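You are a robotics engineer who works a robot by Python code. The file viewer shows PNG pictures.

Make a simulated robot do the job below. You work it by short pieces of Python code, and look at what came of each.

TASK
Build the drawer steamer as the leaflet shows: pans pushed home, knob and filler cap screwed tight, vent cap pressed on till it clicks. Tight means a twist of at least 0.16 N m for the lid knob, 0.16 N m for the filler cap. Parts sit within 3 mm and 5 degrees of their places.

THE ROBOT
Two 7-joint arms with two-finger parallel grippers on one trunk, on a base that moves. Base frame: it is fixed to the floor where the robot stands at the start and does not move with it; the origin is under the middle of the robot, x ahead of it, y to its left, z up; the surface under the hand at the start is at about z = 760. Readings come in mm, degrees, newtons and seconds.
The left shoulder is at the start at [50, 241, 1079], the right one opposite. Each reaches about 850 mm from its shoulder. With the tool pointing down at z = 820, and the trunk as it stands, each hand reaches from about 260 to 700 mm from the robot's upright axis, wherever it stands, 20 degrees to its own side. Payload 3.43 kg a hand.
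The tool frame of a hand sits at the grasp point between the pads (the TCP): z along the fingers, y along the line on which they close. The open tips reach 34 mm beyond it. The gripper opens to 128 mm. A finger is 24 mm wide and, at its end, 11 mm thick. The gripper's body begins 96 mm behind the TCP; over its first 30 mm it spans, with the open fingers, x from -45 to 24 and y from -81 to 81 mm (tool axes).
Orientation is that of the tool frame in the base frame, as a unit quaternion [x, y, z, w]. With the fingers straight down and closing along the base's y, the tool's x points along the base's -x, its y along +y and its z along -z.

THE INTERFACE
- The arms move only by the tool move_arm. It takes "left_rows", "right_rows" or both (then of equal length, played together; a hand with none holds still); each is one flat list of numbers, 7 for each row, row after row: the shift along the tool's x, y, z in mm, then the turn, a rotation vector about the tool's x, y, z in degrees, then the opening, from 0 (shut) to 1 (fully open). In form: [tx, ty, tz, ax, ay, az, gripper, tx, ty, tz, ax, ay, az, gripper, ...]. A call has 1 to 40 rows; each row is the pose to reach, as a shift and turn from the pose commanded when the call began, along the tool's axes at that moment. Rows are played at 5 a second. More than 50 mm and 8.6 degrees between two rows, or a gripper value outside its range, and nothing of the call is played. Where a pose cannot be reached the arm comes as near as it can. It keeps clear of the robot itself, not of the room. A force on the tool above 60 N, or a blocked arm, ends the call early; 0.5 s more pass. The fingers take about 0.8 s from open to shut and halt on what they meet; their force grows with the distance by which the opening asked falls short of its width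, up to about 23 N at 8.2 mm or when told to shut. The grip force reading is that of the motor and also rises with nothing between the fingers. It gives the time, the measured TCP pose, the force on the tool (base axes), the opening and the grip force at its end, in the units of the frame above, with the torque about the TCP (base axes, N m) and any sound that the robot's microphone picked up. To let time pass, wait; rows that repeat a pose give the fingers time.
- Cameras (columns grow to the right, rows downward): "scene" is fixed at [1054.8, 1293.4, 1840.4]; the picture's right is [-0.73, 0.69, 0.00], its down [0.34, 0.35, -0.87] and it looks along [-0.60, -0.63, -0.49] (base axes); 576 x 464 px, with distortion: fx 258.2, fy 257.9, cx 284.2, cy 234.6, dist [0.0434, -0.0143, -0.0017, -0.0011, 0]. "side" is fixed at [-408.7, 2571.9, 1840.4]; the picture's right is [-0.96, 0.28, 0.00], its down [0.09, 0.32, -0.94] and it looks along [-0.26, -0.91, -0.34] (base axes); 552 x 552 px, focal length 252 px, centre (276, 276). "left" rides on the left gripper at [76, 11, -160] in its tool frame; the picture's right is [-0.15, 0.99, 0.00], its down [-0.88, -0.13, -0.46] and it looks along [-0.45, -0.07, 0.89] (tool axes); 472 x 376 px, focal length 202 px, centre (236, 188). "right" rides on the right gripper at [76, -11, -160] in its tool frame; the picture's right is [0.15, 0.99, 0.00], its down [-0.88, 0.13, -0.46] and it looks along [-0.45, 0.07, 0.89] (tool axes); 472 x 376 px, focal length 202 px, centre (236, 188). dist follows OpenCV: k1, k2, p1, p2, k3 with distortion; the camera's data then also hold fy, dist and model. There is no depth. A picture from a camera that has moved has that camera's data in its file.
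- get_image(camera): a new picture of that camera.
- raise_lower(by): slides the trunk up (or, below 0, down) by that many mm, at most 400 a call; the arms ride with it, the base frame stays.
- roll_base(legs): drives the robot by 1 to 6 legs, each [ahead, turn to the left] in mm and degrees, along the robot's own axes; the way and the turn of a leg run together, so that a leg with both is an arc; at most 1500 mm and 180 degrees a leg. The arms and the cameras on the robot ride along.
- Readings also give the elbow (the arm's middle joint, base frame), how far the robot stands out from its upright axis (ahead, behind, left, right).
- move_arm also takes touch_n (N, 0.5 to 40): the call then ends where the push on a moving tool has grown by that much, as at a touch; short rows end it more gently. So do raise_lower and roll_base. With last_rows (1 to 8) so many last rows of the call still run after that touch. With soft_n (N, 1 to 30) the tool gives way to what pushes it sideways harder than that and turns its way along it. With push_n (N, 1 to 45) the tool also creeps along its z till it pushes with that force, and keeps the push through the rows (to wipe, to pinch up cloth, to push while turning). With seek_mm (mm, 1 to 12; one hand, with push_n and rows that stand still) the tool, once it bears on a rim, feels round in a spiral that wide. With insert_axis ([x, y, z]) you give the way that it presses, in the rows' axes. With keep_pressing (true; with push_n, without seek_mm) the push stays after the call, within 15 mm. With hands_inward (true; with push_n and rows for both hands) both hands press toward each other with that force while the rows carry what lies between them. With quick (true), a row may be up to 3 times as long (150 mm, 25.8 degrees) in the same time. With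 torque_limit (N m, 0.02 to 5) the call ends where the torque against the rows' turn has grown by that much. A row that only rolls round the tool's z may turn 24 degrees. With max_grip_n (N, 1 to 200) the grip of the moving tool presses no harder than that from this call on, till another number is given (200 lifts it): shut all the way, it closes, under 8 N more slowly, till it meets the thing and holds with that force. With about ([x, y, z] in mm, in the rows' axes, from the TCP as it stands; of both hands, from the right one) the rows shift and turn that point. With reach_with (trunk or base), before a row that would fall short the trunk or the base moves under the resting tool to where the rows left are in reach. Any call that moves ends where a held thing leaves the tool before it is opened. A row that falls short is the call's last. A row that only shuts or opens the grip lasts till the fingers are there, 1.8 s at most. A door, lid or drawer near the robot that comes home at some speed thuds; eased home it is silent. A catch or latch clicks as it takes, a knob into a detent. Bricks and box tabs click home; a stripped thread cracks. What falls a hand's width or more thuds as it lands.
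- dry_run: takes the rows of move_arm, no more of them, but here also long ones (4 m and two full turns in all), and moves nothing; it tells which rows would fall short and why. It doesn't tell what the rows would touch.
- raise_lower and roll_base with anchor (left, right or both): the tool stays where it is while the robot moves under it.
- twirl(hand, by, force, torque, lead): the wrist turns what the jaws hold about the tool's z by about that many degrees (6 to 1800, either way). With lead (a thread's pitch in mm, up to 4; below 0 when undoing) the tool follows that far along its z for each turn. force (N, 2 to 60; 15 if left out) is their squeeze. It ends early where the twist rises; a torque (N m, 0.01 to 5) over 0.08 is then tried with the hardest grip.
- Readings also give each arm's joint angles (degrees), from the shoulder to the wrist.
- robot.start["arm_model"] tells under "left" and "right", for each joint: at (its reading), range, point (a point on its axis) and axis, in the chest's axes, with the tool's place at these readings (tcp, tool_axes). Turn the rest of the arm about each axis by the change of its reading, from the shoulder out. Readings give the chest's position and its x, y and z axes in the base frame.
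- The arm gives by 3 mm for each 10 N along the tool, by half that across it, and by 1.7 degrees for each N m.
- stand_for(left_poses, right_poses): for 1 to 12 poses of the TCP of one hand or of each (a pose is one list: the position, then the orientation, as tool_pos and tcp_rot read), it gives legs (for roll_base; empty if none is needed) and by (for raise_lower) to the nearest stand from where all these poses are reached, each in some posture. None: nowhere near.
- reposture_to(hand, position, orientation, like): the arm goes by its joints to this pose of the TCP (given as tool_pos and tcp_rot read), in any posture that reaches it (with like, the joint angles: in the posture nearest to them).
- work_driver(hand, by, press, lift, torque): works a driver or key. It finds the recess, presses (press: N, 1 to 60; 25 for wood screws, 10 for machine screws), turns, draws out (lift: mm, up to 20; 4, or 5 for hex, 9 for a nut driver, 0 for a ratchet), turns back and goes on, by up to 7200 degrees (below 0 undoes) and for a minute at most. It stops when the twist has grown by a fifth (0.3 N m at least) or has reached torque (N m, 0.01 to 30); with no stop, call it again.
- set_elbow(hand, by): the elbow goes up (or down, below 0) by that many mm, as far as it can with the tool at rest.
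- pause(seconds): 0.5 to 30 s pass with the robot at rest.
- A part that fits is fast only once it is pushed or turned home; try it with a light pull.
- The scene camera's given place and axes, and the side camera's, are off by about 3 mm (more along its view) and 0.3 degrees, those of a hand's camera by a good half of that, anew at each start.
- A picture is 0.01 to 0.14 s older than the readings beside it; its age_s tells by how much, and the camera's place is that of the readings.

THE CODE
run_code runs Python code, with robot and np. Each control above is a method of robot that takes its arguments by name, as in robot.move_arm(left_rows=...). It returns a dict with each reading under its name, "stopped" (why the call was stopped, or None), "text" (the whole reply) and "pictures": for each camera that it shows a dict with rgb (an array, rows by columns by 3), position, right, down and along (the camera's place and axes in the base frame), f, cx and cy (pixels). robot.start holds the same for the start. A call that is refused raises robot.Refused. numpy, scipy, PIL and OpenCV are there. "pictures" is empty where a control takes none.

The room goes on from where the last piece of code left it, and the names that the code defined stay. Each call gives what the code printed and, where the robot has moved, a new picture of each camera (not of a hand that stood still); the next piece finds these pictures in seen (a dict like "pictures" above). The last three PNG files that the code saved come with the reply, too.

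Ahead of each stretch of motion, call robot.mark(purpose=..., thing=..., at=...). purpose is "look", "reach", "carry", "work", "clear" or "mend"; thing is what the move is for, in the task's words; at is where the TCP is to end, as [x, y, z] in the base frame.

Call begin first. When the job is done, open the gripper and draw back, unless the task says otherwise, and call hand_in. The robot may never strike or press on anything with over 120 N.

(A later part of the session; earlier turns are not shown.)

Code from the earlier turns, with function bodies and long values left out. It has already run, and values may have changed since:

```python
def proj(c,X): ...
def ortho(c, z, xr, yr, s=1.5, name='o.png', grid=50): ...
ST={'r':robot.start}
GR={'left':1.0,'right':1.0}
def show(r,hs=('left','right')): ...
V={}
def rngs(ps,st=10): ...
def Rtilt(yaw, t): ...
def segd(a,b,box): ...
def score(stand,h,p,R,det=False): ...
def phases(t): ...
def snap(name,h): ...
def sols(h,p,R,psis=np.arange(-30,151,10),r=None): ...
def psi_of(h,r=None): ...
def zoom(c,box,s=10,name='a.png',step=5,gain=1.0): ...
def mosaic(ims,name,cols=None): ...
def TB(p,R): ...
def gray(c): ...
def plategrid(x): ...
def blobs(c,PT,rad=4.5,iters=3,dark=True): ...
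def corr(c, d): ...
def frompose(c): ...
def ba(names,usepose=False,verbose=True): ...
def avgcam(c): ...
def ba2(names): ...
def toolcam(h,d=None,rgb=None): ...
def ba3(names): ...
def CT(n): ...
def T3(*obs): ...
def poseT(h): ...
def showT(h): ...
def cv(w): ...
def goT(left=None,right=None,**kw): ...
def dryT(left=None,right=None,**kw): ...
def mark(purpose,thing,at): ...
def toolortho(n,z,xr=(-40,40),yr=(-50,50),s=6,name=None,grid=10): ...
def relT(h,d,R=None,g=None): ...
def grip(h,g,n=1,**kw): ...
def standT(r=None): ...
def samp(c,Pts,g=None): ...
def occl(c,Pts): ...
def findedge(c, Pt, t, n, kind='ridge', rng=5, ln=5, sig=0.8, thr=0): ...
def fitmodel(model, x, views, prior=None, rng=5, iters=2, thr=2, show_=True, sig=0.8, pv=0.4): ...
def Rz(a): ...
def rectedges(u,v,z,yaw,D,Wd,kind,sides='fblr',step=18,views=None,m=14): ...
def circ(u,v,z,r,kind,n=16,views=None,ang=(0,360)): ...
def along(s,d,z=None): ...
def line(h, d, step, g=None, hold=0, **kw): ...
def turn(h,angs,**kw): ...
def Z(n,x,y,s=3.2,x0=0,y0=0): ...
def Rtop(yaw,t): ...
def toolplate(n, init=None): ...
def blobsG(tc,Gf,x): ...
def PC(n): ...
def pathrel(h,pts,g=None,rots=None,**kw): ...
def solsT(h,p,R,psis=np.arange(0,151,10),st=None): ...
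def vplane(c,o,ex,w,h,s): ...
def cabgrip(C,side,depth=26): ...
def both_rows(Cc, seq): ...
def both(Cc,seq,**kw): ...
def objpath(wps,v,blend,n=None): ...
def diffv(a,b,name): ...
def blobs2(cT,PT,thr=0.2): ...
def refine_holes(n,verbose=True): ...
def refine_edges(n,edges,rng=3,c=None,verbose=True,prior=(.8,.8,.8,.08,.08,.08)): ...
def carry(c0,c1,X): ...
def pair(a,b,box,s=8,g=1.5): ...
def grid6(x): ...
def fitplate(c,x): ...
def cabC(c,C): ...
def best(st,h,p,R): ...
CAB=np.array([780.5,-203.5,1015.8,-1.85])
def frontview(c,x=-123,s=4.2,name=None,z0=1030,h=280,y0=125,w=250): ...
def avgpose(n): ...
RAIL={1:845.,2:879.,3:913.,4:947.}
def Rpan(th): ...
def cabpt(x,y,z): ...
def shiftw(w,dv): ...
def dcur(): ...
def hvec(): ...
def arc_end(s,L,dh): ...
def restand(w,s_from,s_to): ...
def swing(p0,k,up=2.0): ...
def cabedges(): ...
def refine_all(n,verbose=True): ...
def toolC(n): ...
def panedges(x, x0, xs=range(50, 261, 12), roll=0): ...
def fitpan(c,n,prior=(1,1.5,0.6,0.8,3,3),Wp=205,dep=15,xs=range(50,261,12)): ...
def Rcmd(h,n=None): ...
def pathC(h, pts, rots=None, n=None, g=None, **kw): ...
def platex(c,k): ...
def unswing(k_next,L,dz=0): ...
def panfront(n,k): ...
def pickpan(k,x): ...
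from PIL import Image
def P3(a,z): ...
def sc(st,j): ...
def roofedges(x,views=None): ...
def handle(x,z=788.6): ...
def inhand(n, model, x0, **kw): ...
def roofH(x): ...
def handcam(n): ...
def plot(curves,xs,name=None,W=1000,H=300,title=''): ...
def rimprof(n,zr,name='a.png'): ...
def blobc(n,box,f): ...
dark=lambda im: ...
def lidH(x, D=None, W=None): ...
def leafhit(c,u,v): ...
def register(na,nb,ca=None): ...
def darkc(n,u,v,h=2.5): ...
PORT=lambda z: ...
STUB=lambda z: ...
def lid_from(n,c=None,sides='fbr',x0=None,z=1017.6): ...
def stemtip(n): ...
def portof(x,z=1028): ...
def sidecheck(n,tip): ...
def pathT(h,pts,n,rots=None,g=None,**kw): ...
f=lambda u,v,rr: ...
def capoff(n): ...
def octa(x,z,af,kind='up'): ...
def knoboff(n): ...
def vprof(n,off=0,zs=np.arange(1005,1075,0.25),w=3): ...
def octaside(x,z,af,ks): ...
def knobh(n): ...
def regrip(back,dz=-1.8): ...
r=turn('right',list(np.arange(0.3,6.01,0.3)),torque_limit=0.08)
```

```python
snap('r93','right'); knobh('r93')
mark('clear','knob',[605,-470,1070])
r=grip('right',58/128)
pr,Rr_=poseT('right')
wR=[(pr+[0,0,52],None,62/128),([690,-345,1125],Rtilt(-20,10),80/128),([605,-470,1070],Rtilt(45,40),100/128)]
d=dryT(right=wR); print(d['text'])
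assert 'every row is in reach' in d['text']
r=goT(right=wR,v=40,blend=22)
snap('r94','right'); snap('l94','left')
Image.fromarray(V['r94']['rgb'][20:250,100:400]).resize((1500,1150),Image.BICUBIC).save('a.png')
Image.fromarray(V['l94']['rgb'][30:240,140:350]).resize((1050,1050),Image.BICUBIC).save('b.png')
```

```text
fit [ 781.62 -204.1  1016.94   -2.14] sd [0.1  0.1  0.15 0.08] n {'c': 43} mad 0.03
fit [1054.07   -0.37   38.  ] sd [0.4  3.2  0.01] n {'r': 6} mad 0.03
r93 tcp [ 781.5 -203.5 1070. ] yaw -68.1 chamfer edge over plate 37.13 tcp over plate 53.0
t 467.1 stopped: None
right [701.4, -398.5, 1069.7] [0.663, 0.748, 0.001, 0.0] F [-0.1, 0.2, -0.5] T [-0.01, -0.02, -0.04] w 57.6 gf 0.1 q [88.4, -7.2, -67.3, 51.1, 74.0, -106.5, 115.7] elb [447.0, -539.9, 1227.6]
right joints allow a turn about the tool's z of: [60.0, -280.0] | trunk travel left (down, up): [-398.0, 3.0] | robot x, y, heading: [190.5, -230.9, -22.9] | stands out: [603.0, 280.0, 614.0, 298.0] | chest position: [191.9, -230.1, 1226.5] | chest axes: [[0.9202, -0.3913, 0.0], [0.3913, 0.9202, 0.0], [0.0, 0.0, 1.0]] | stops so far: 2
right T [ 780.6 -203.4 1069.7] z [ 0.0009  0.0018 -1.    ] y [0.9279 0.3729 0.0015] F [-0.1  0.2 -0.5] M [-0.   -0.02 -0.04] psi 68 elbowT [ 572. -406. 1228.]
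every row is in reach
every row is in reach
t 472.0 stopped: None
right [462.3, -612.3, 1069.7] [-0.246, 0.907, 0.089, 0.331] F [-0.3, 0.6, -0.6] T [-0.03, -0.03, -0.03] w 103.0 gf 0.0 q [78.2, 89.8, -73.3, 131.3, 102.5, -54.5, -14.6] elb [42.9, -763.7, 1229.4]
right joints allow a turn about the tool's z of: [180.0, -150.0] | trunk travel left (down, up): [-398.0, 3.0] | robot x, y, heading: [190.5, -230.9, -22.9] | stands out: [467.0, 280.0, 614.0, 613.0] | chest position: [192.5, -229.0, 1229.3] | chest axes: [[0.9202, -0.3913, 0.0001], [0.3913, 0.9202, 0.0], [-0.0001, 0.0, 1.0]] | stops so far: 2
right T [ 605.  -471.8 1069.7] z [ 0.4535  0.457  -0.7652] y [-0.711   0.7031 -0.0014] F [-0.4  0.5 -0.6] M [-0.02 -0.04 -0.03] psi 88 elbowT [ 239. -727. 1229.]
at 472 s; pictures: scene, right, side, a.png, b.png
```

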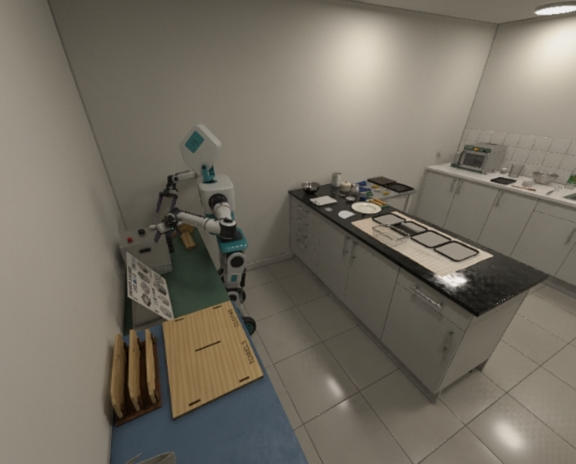

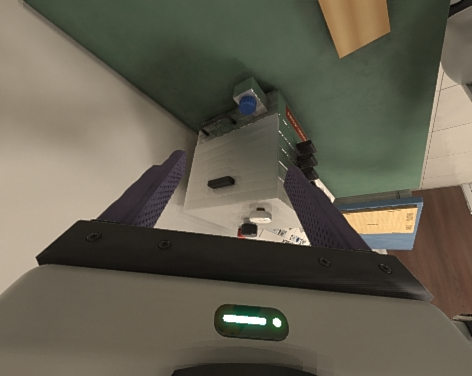

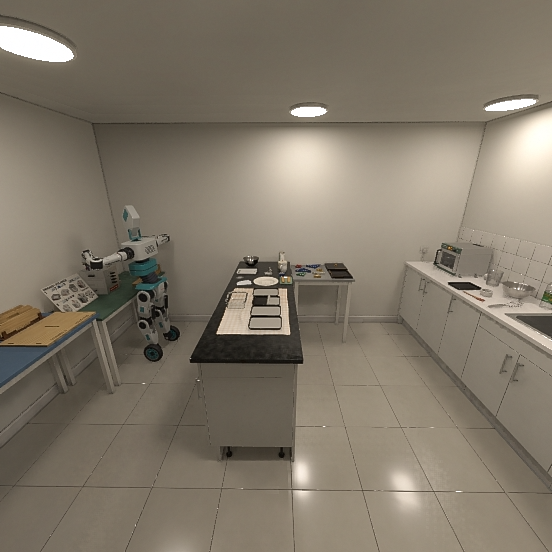

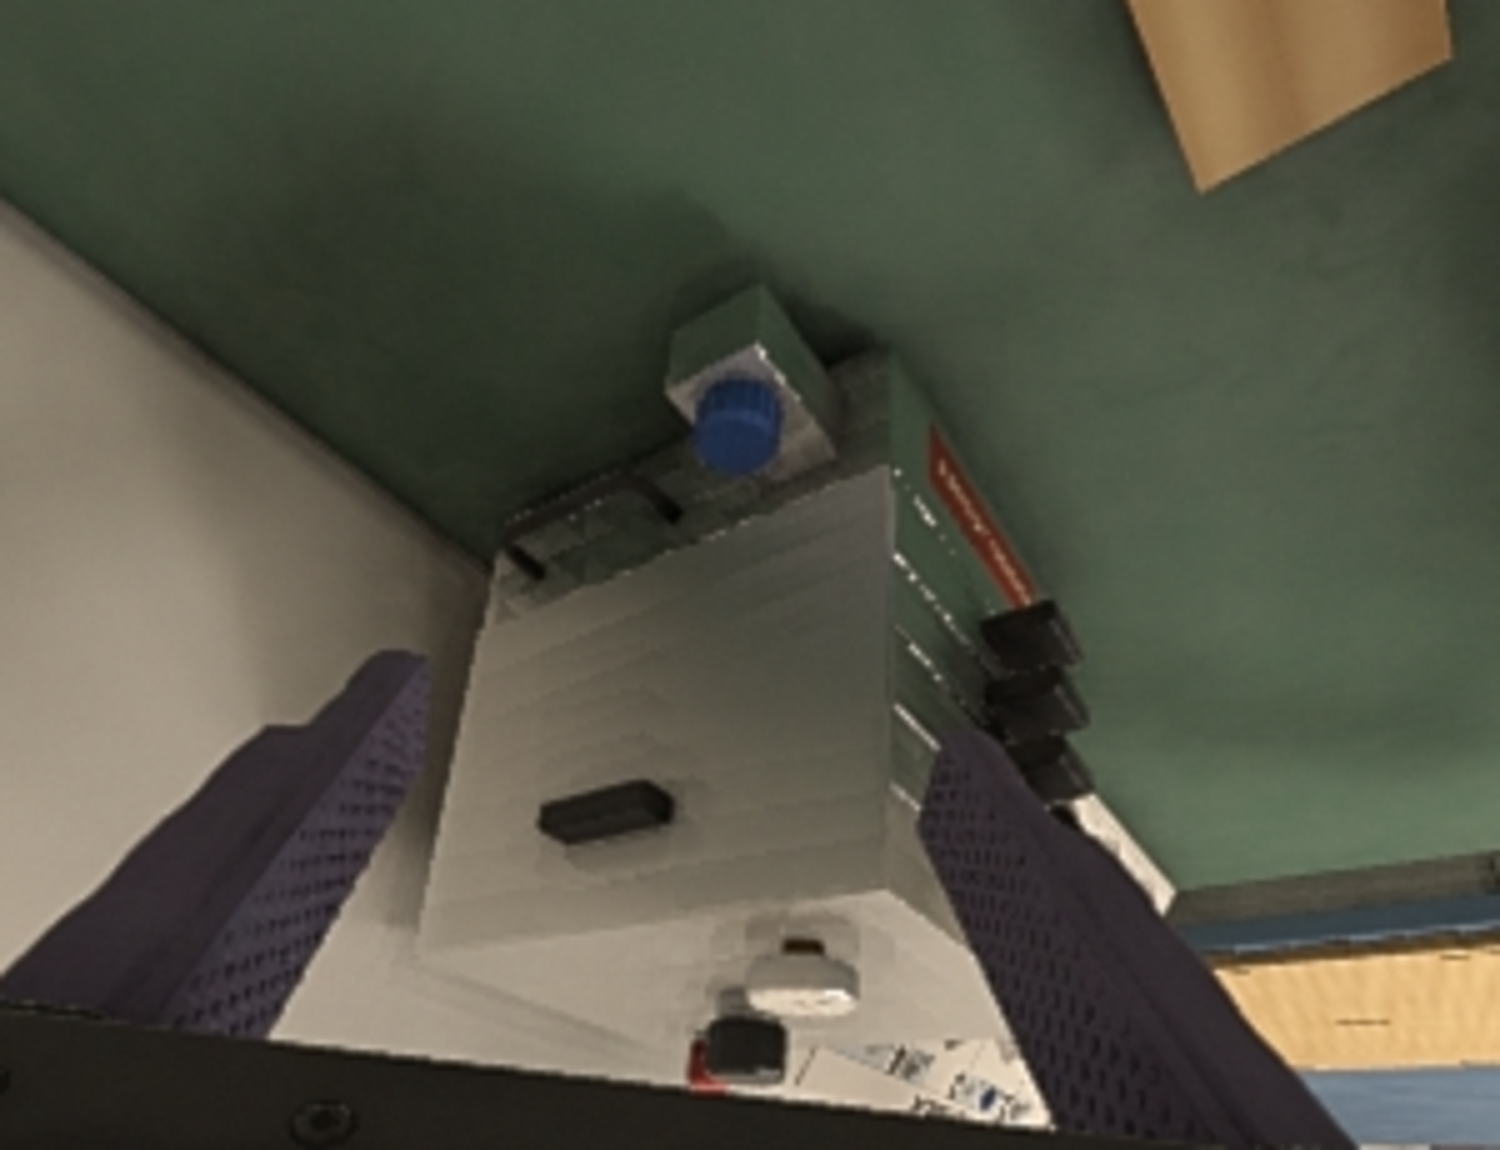

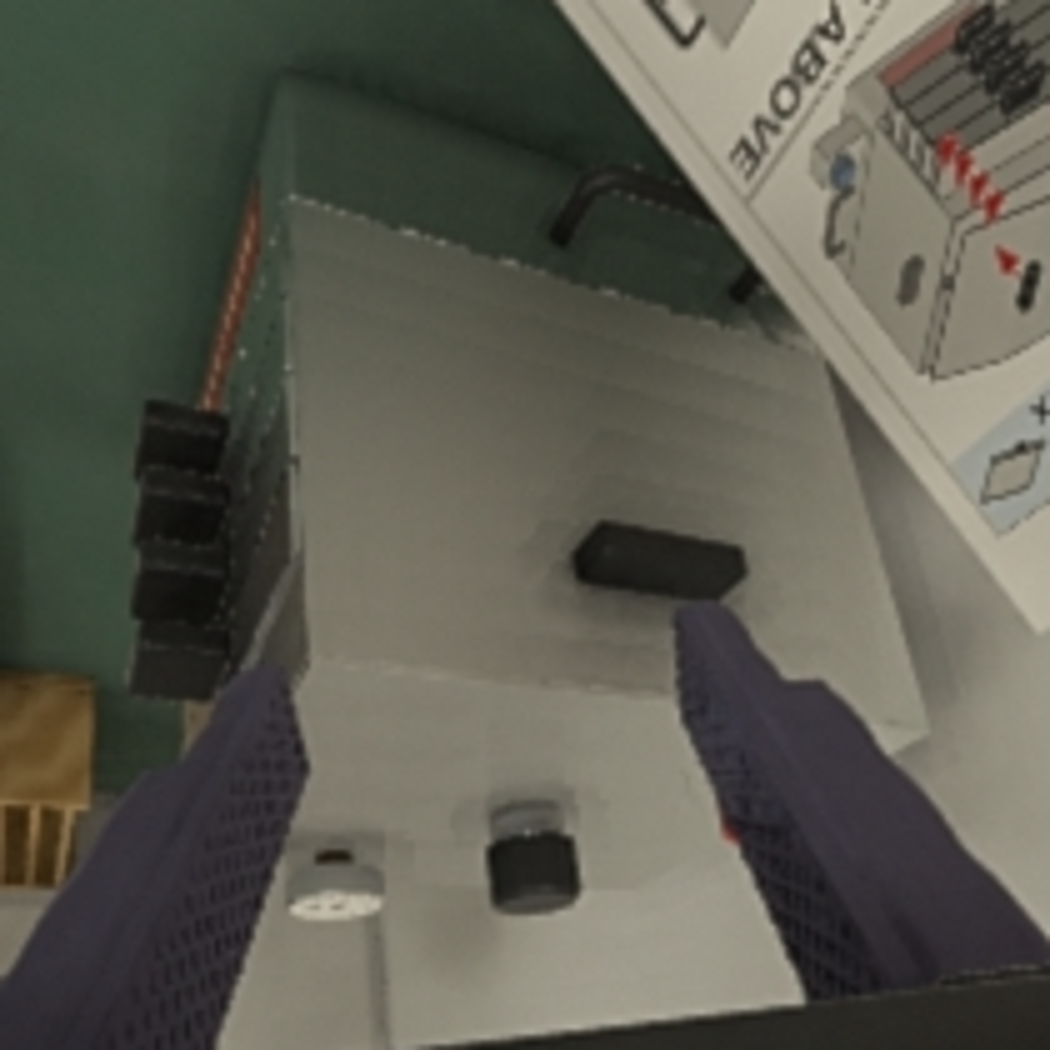

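```python
c=CT('l94'); cc=cabC(c,CAB)
for k in (1,2,3,4):
    z=RAIL[k]+15+7; out=[]
    for y in (-15,0,15):
        e=findedge(cc,np.array([-157.,y,z-1]),np.array([0,1.,0]),np.array([-1.,0,0]),'up',8,ln=5,thr=1)
        out.append(None if e is None else round(e[0][0],1))
    print('tab',k,out)
def redc(n):
    im=V[n]['rgb'].astype(float); q=proj(CT(n),STUB(1045)[None])[0].round().astype(int)
    return q
# thermometer: dial centre by triangulation, needle direction
ob=[]
for n in ('r90','r92','r93','l77','l83'):
    q=proj(CT(n),PORT(1042.5)[None])[0]; ob.append((n,*darkc(n,*q)))
print(T3(*ob), PORT(0))
ims=[ortho(CT('r93'),1042,(685,740),(-291,-236),s=8,name=None,grid=10)]+[ortho(CT(n),1047,(821,876),(-168,-113),s=8,name=None,grid=10) for n in ('r87','r90','r93')]
Image.fromarray(np.hstack(ims)).save('a.png')
s0_=robot.start['pictures']['scene']['rgb']; s1_=robot.get_image(camera='scene')['pictures']['scene']['rgb']
Image.fromarray(np.hstack([s0_[120:464,80:400],s1_[120:464,80:400]])).resize((1600,860),Image.BICUBIC).save('b.png')
zoom(V['l94'],(155,60,215,180),9,'c.png',gain=1.6)
print(ST['r']['left_gripper_width'],ST['r']['right_gripper_width'],poseT('left')[0],poseT('right')[0])
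```

```text
tab 1 [np.float64(-161.0), np.float64(-161.0), np.float64(-161.2)]
tab 2 [np.float64(-161.0), np.float64(-161.0), np.float64(-161.2)]
tab 3 [np.float64(-161.0), np.float64(-161.4), np.float64(-160.8)]
tab 4 [np.float64(-160.6), np.float64(-161.0), np.float64(-161.4)]
(array([ 712. , -264.8, 1041.2]), [[-0.1, 0.2], [0.3, -0.8], [-0.5, -1.0], [-0.5, 0.7], [-1.1, 1.2]]) [ 711.63519619 -263.41454828    0.        ]
75.8 103.0 [ 664.0190947    13.93563321 1095.        ] [ 605.02241081 -471.78433889 1069.7       ]
at 472 s; pictures: a.png, b.png, c.png
```

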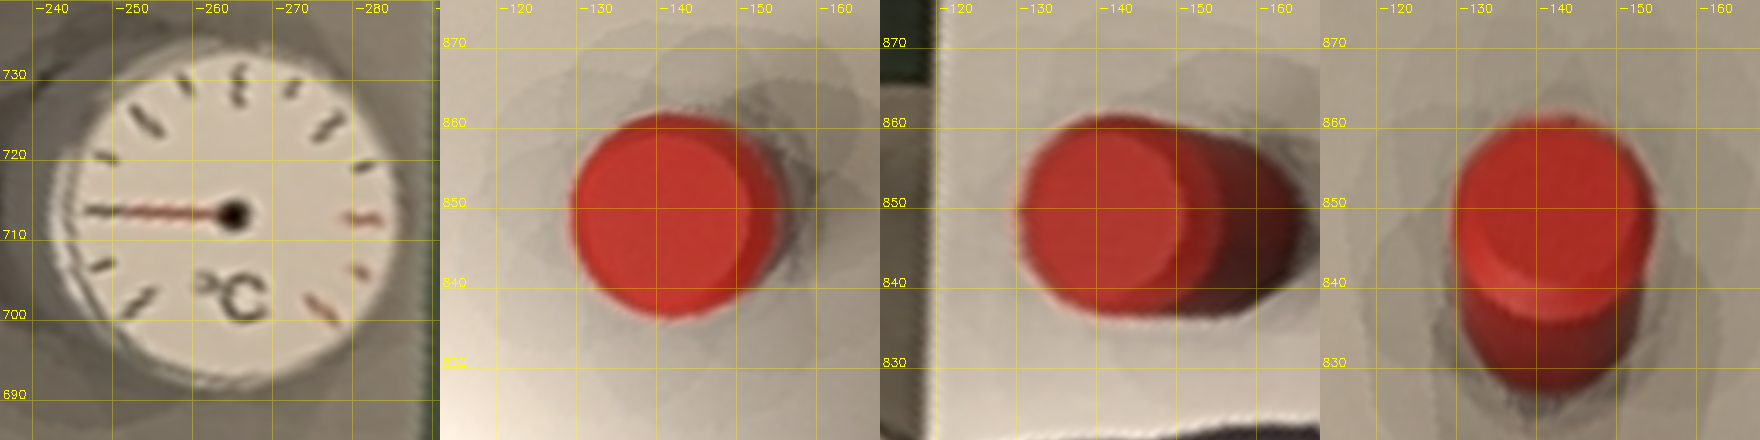

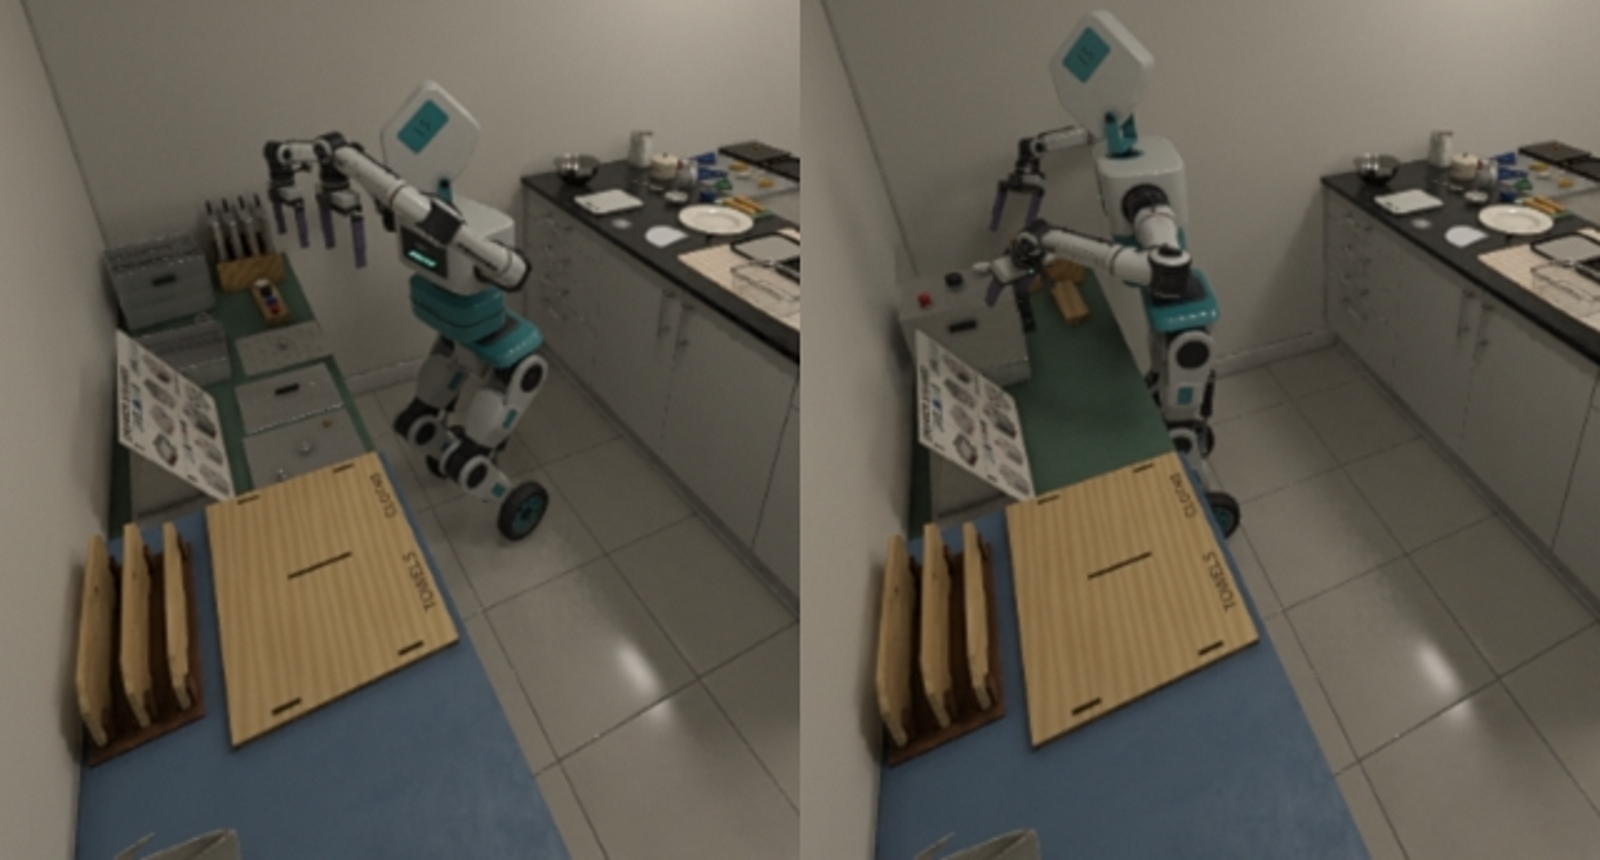

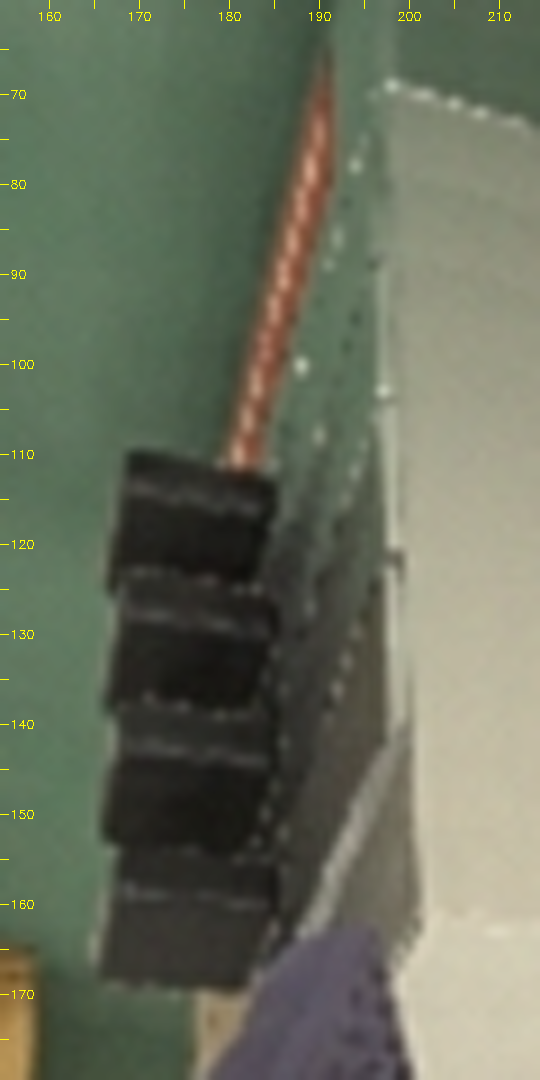

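Request:
hand_in()

```text
Handed in.
```

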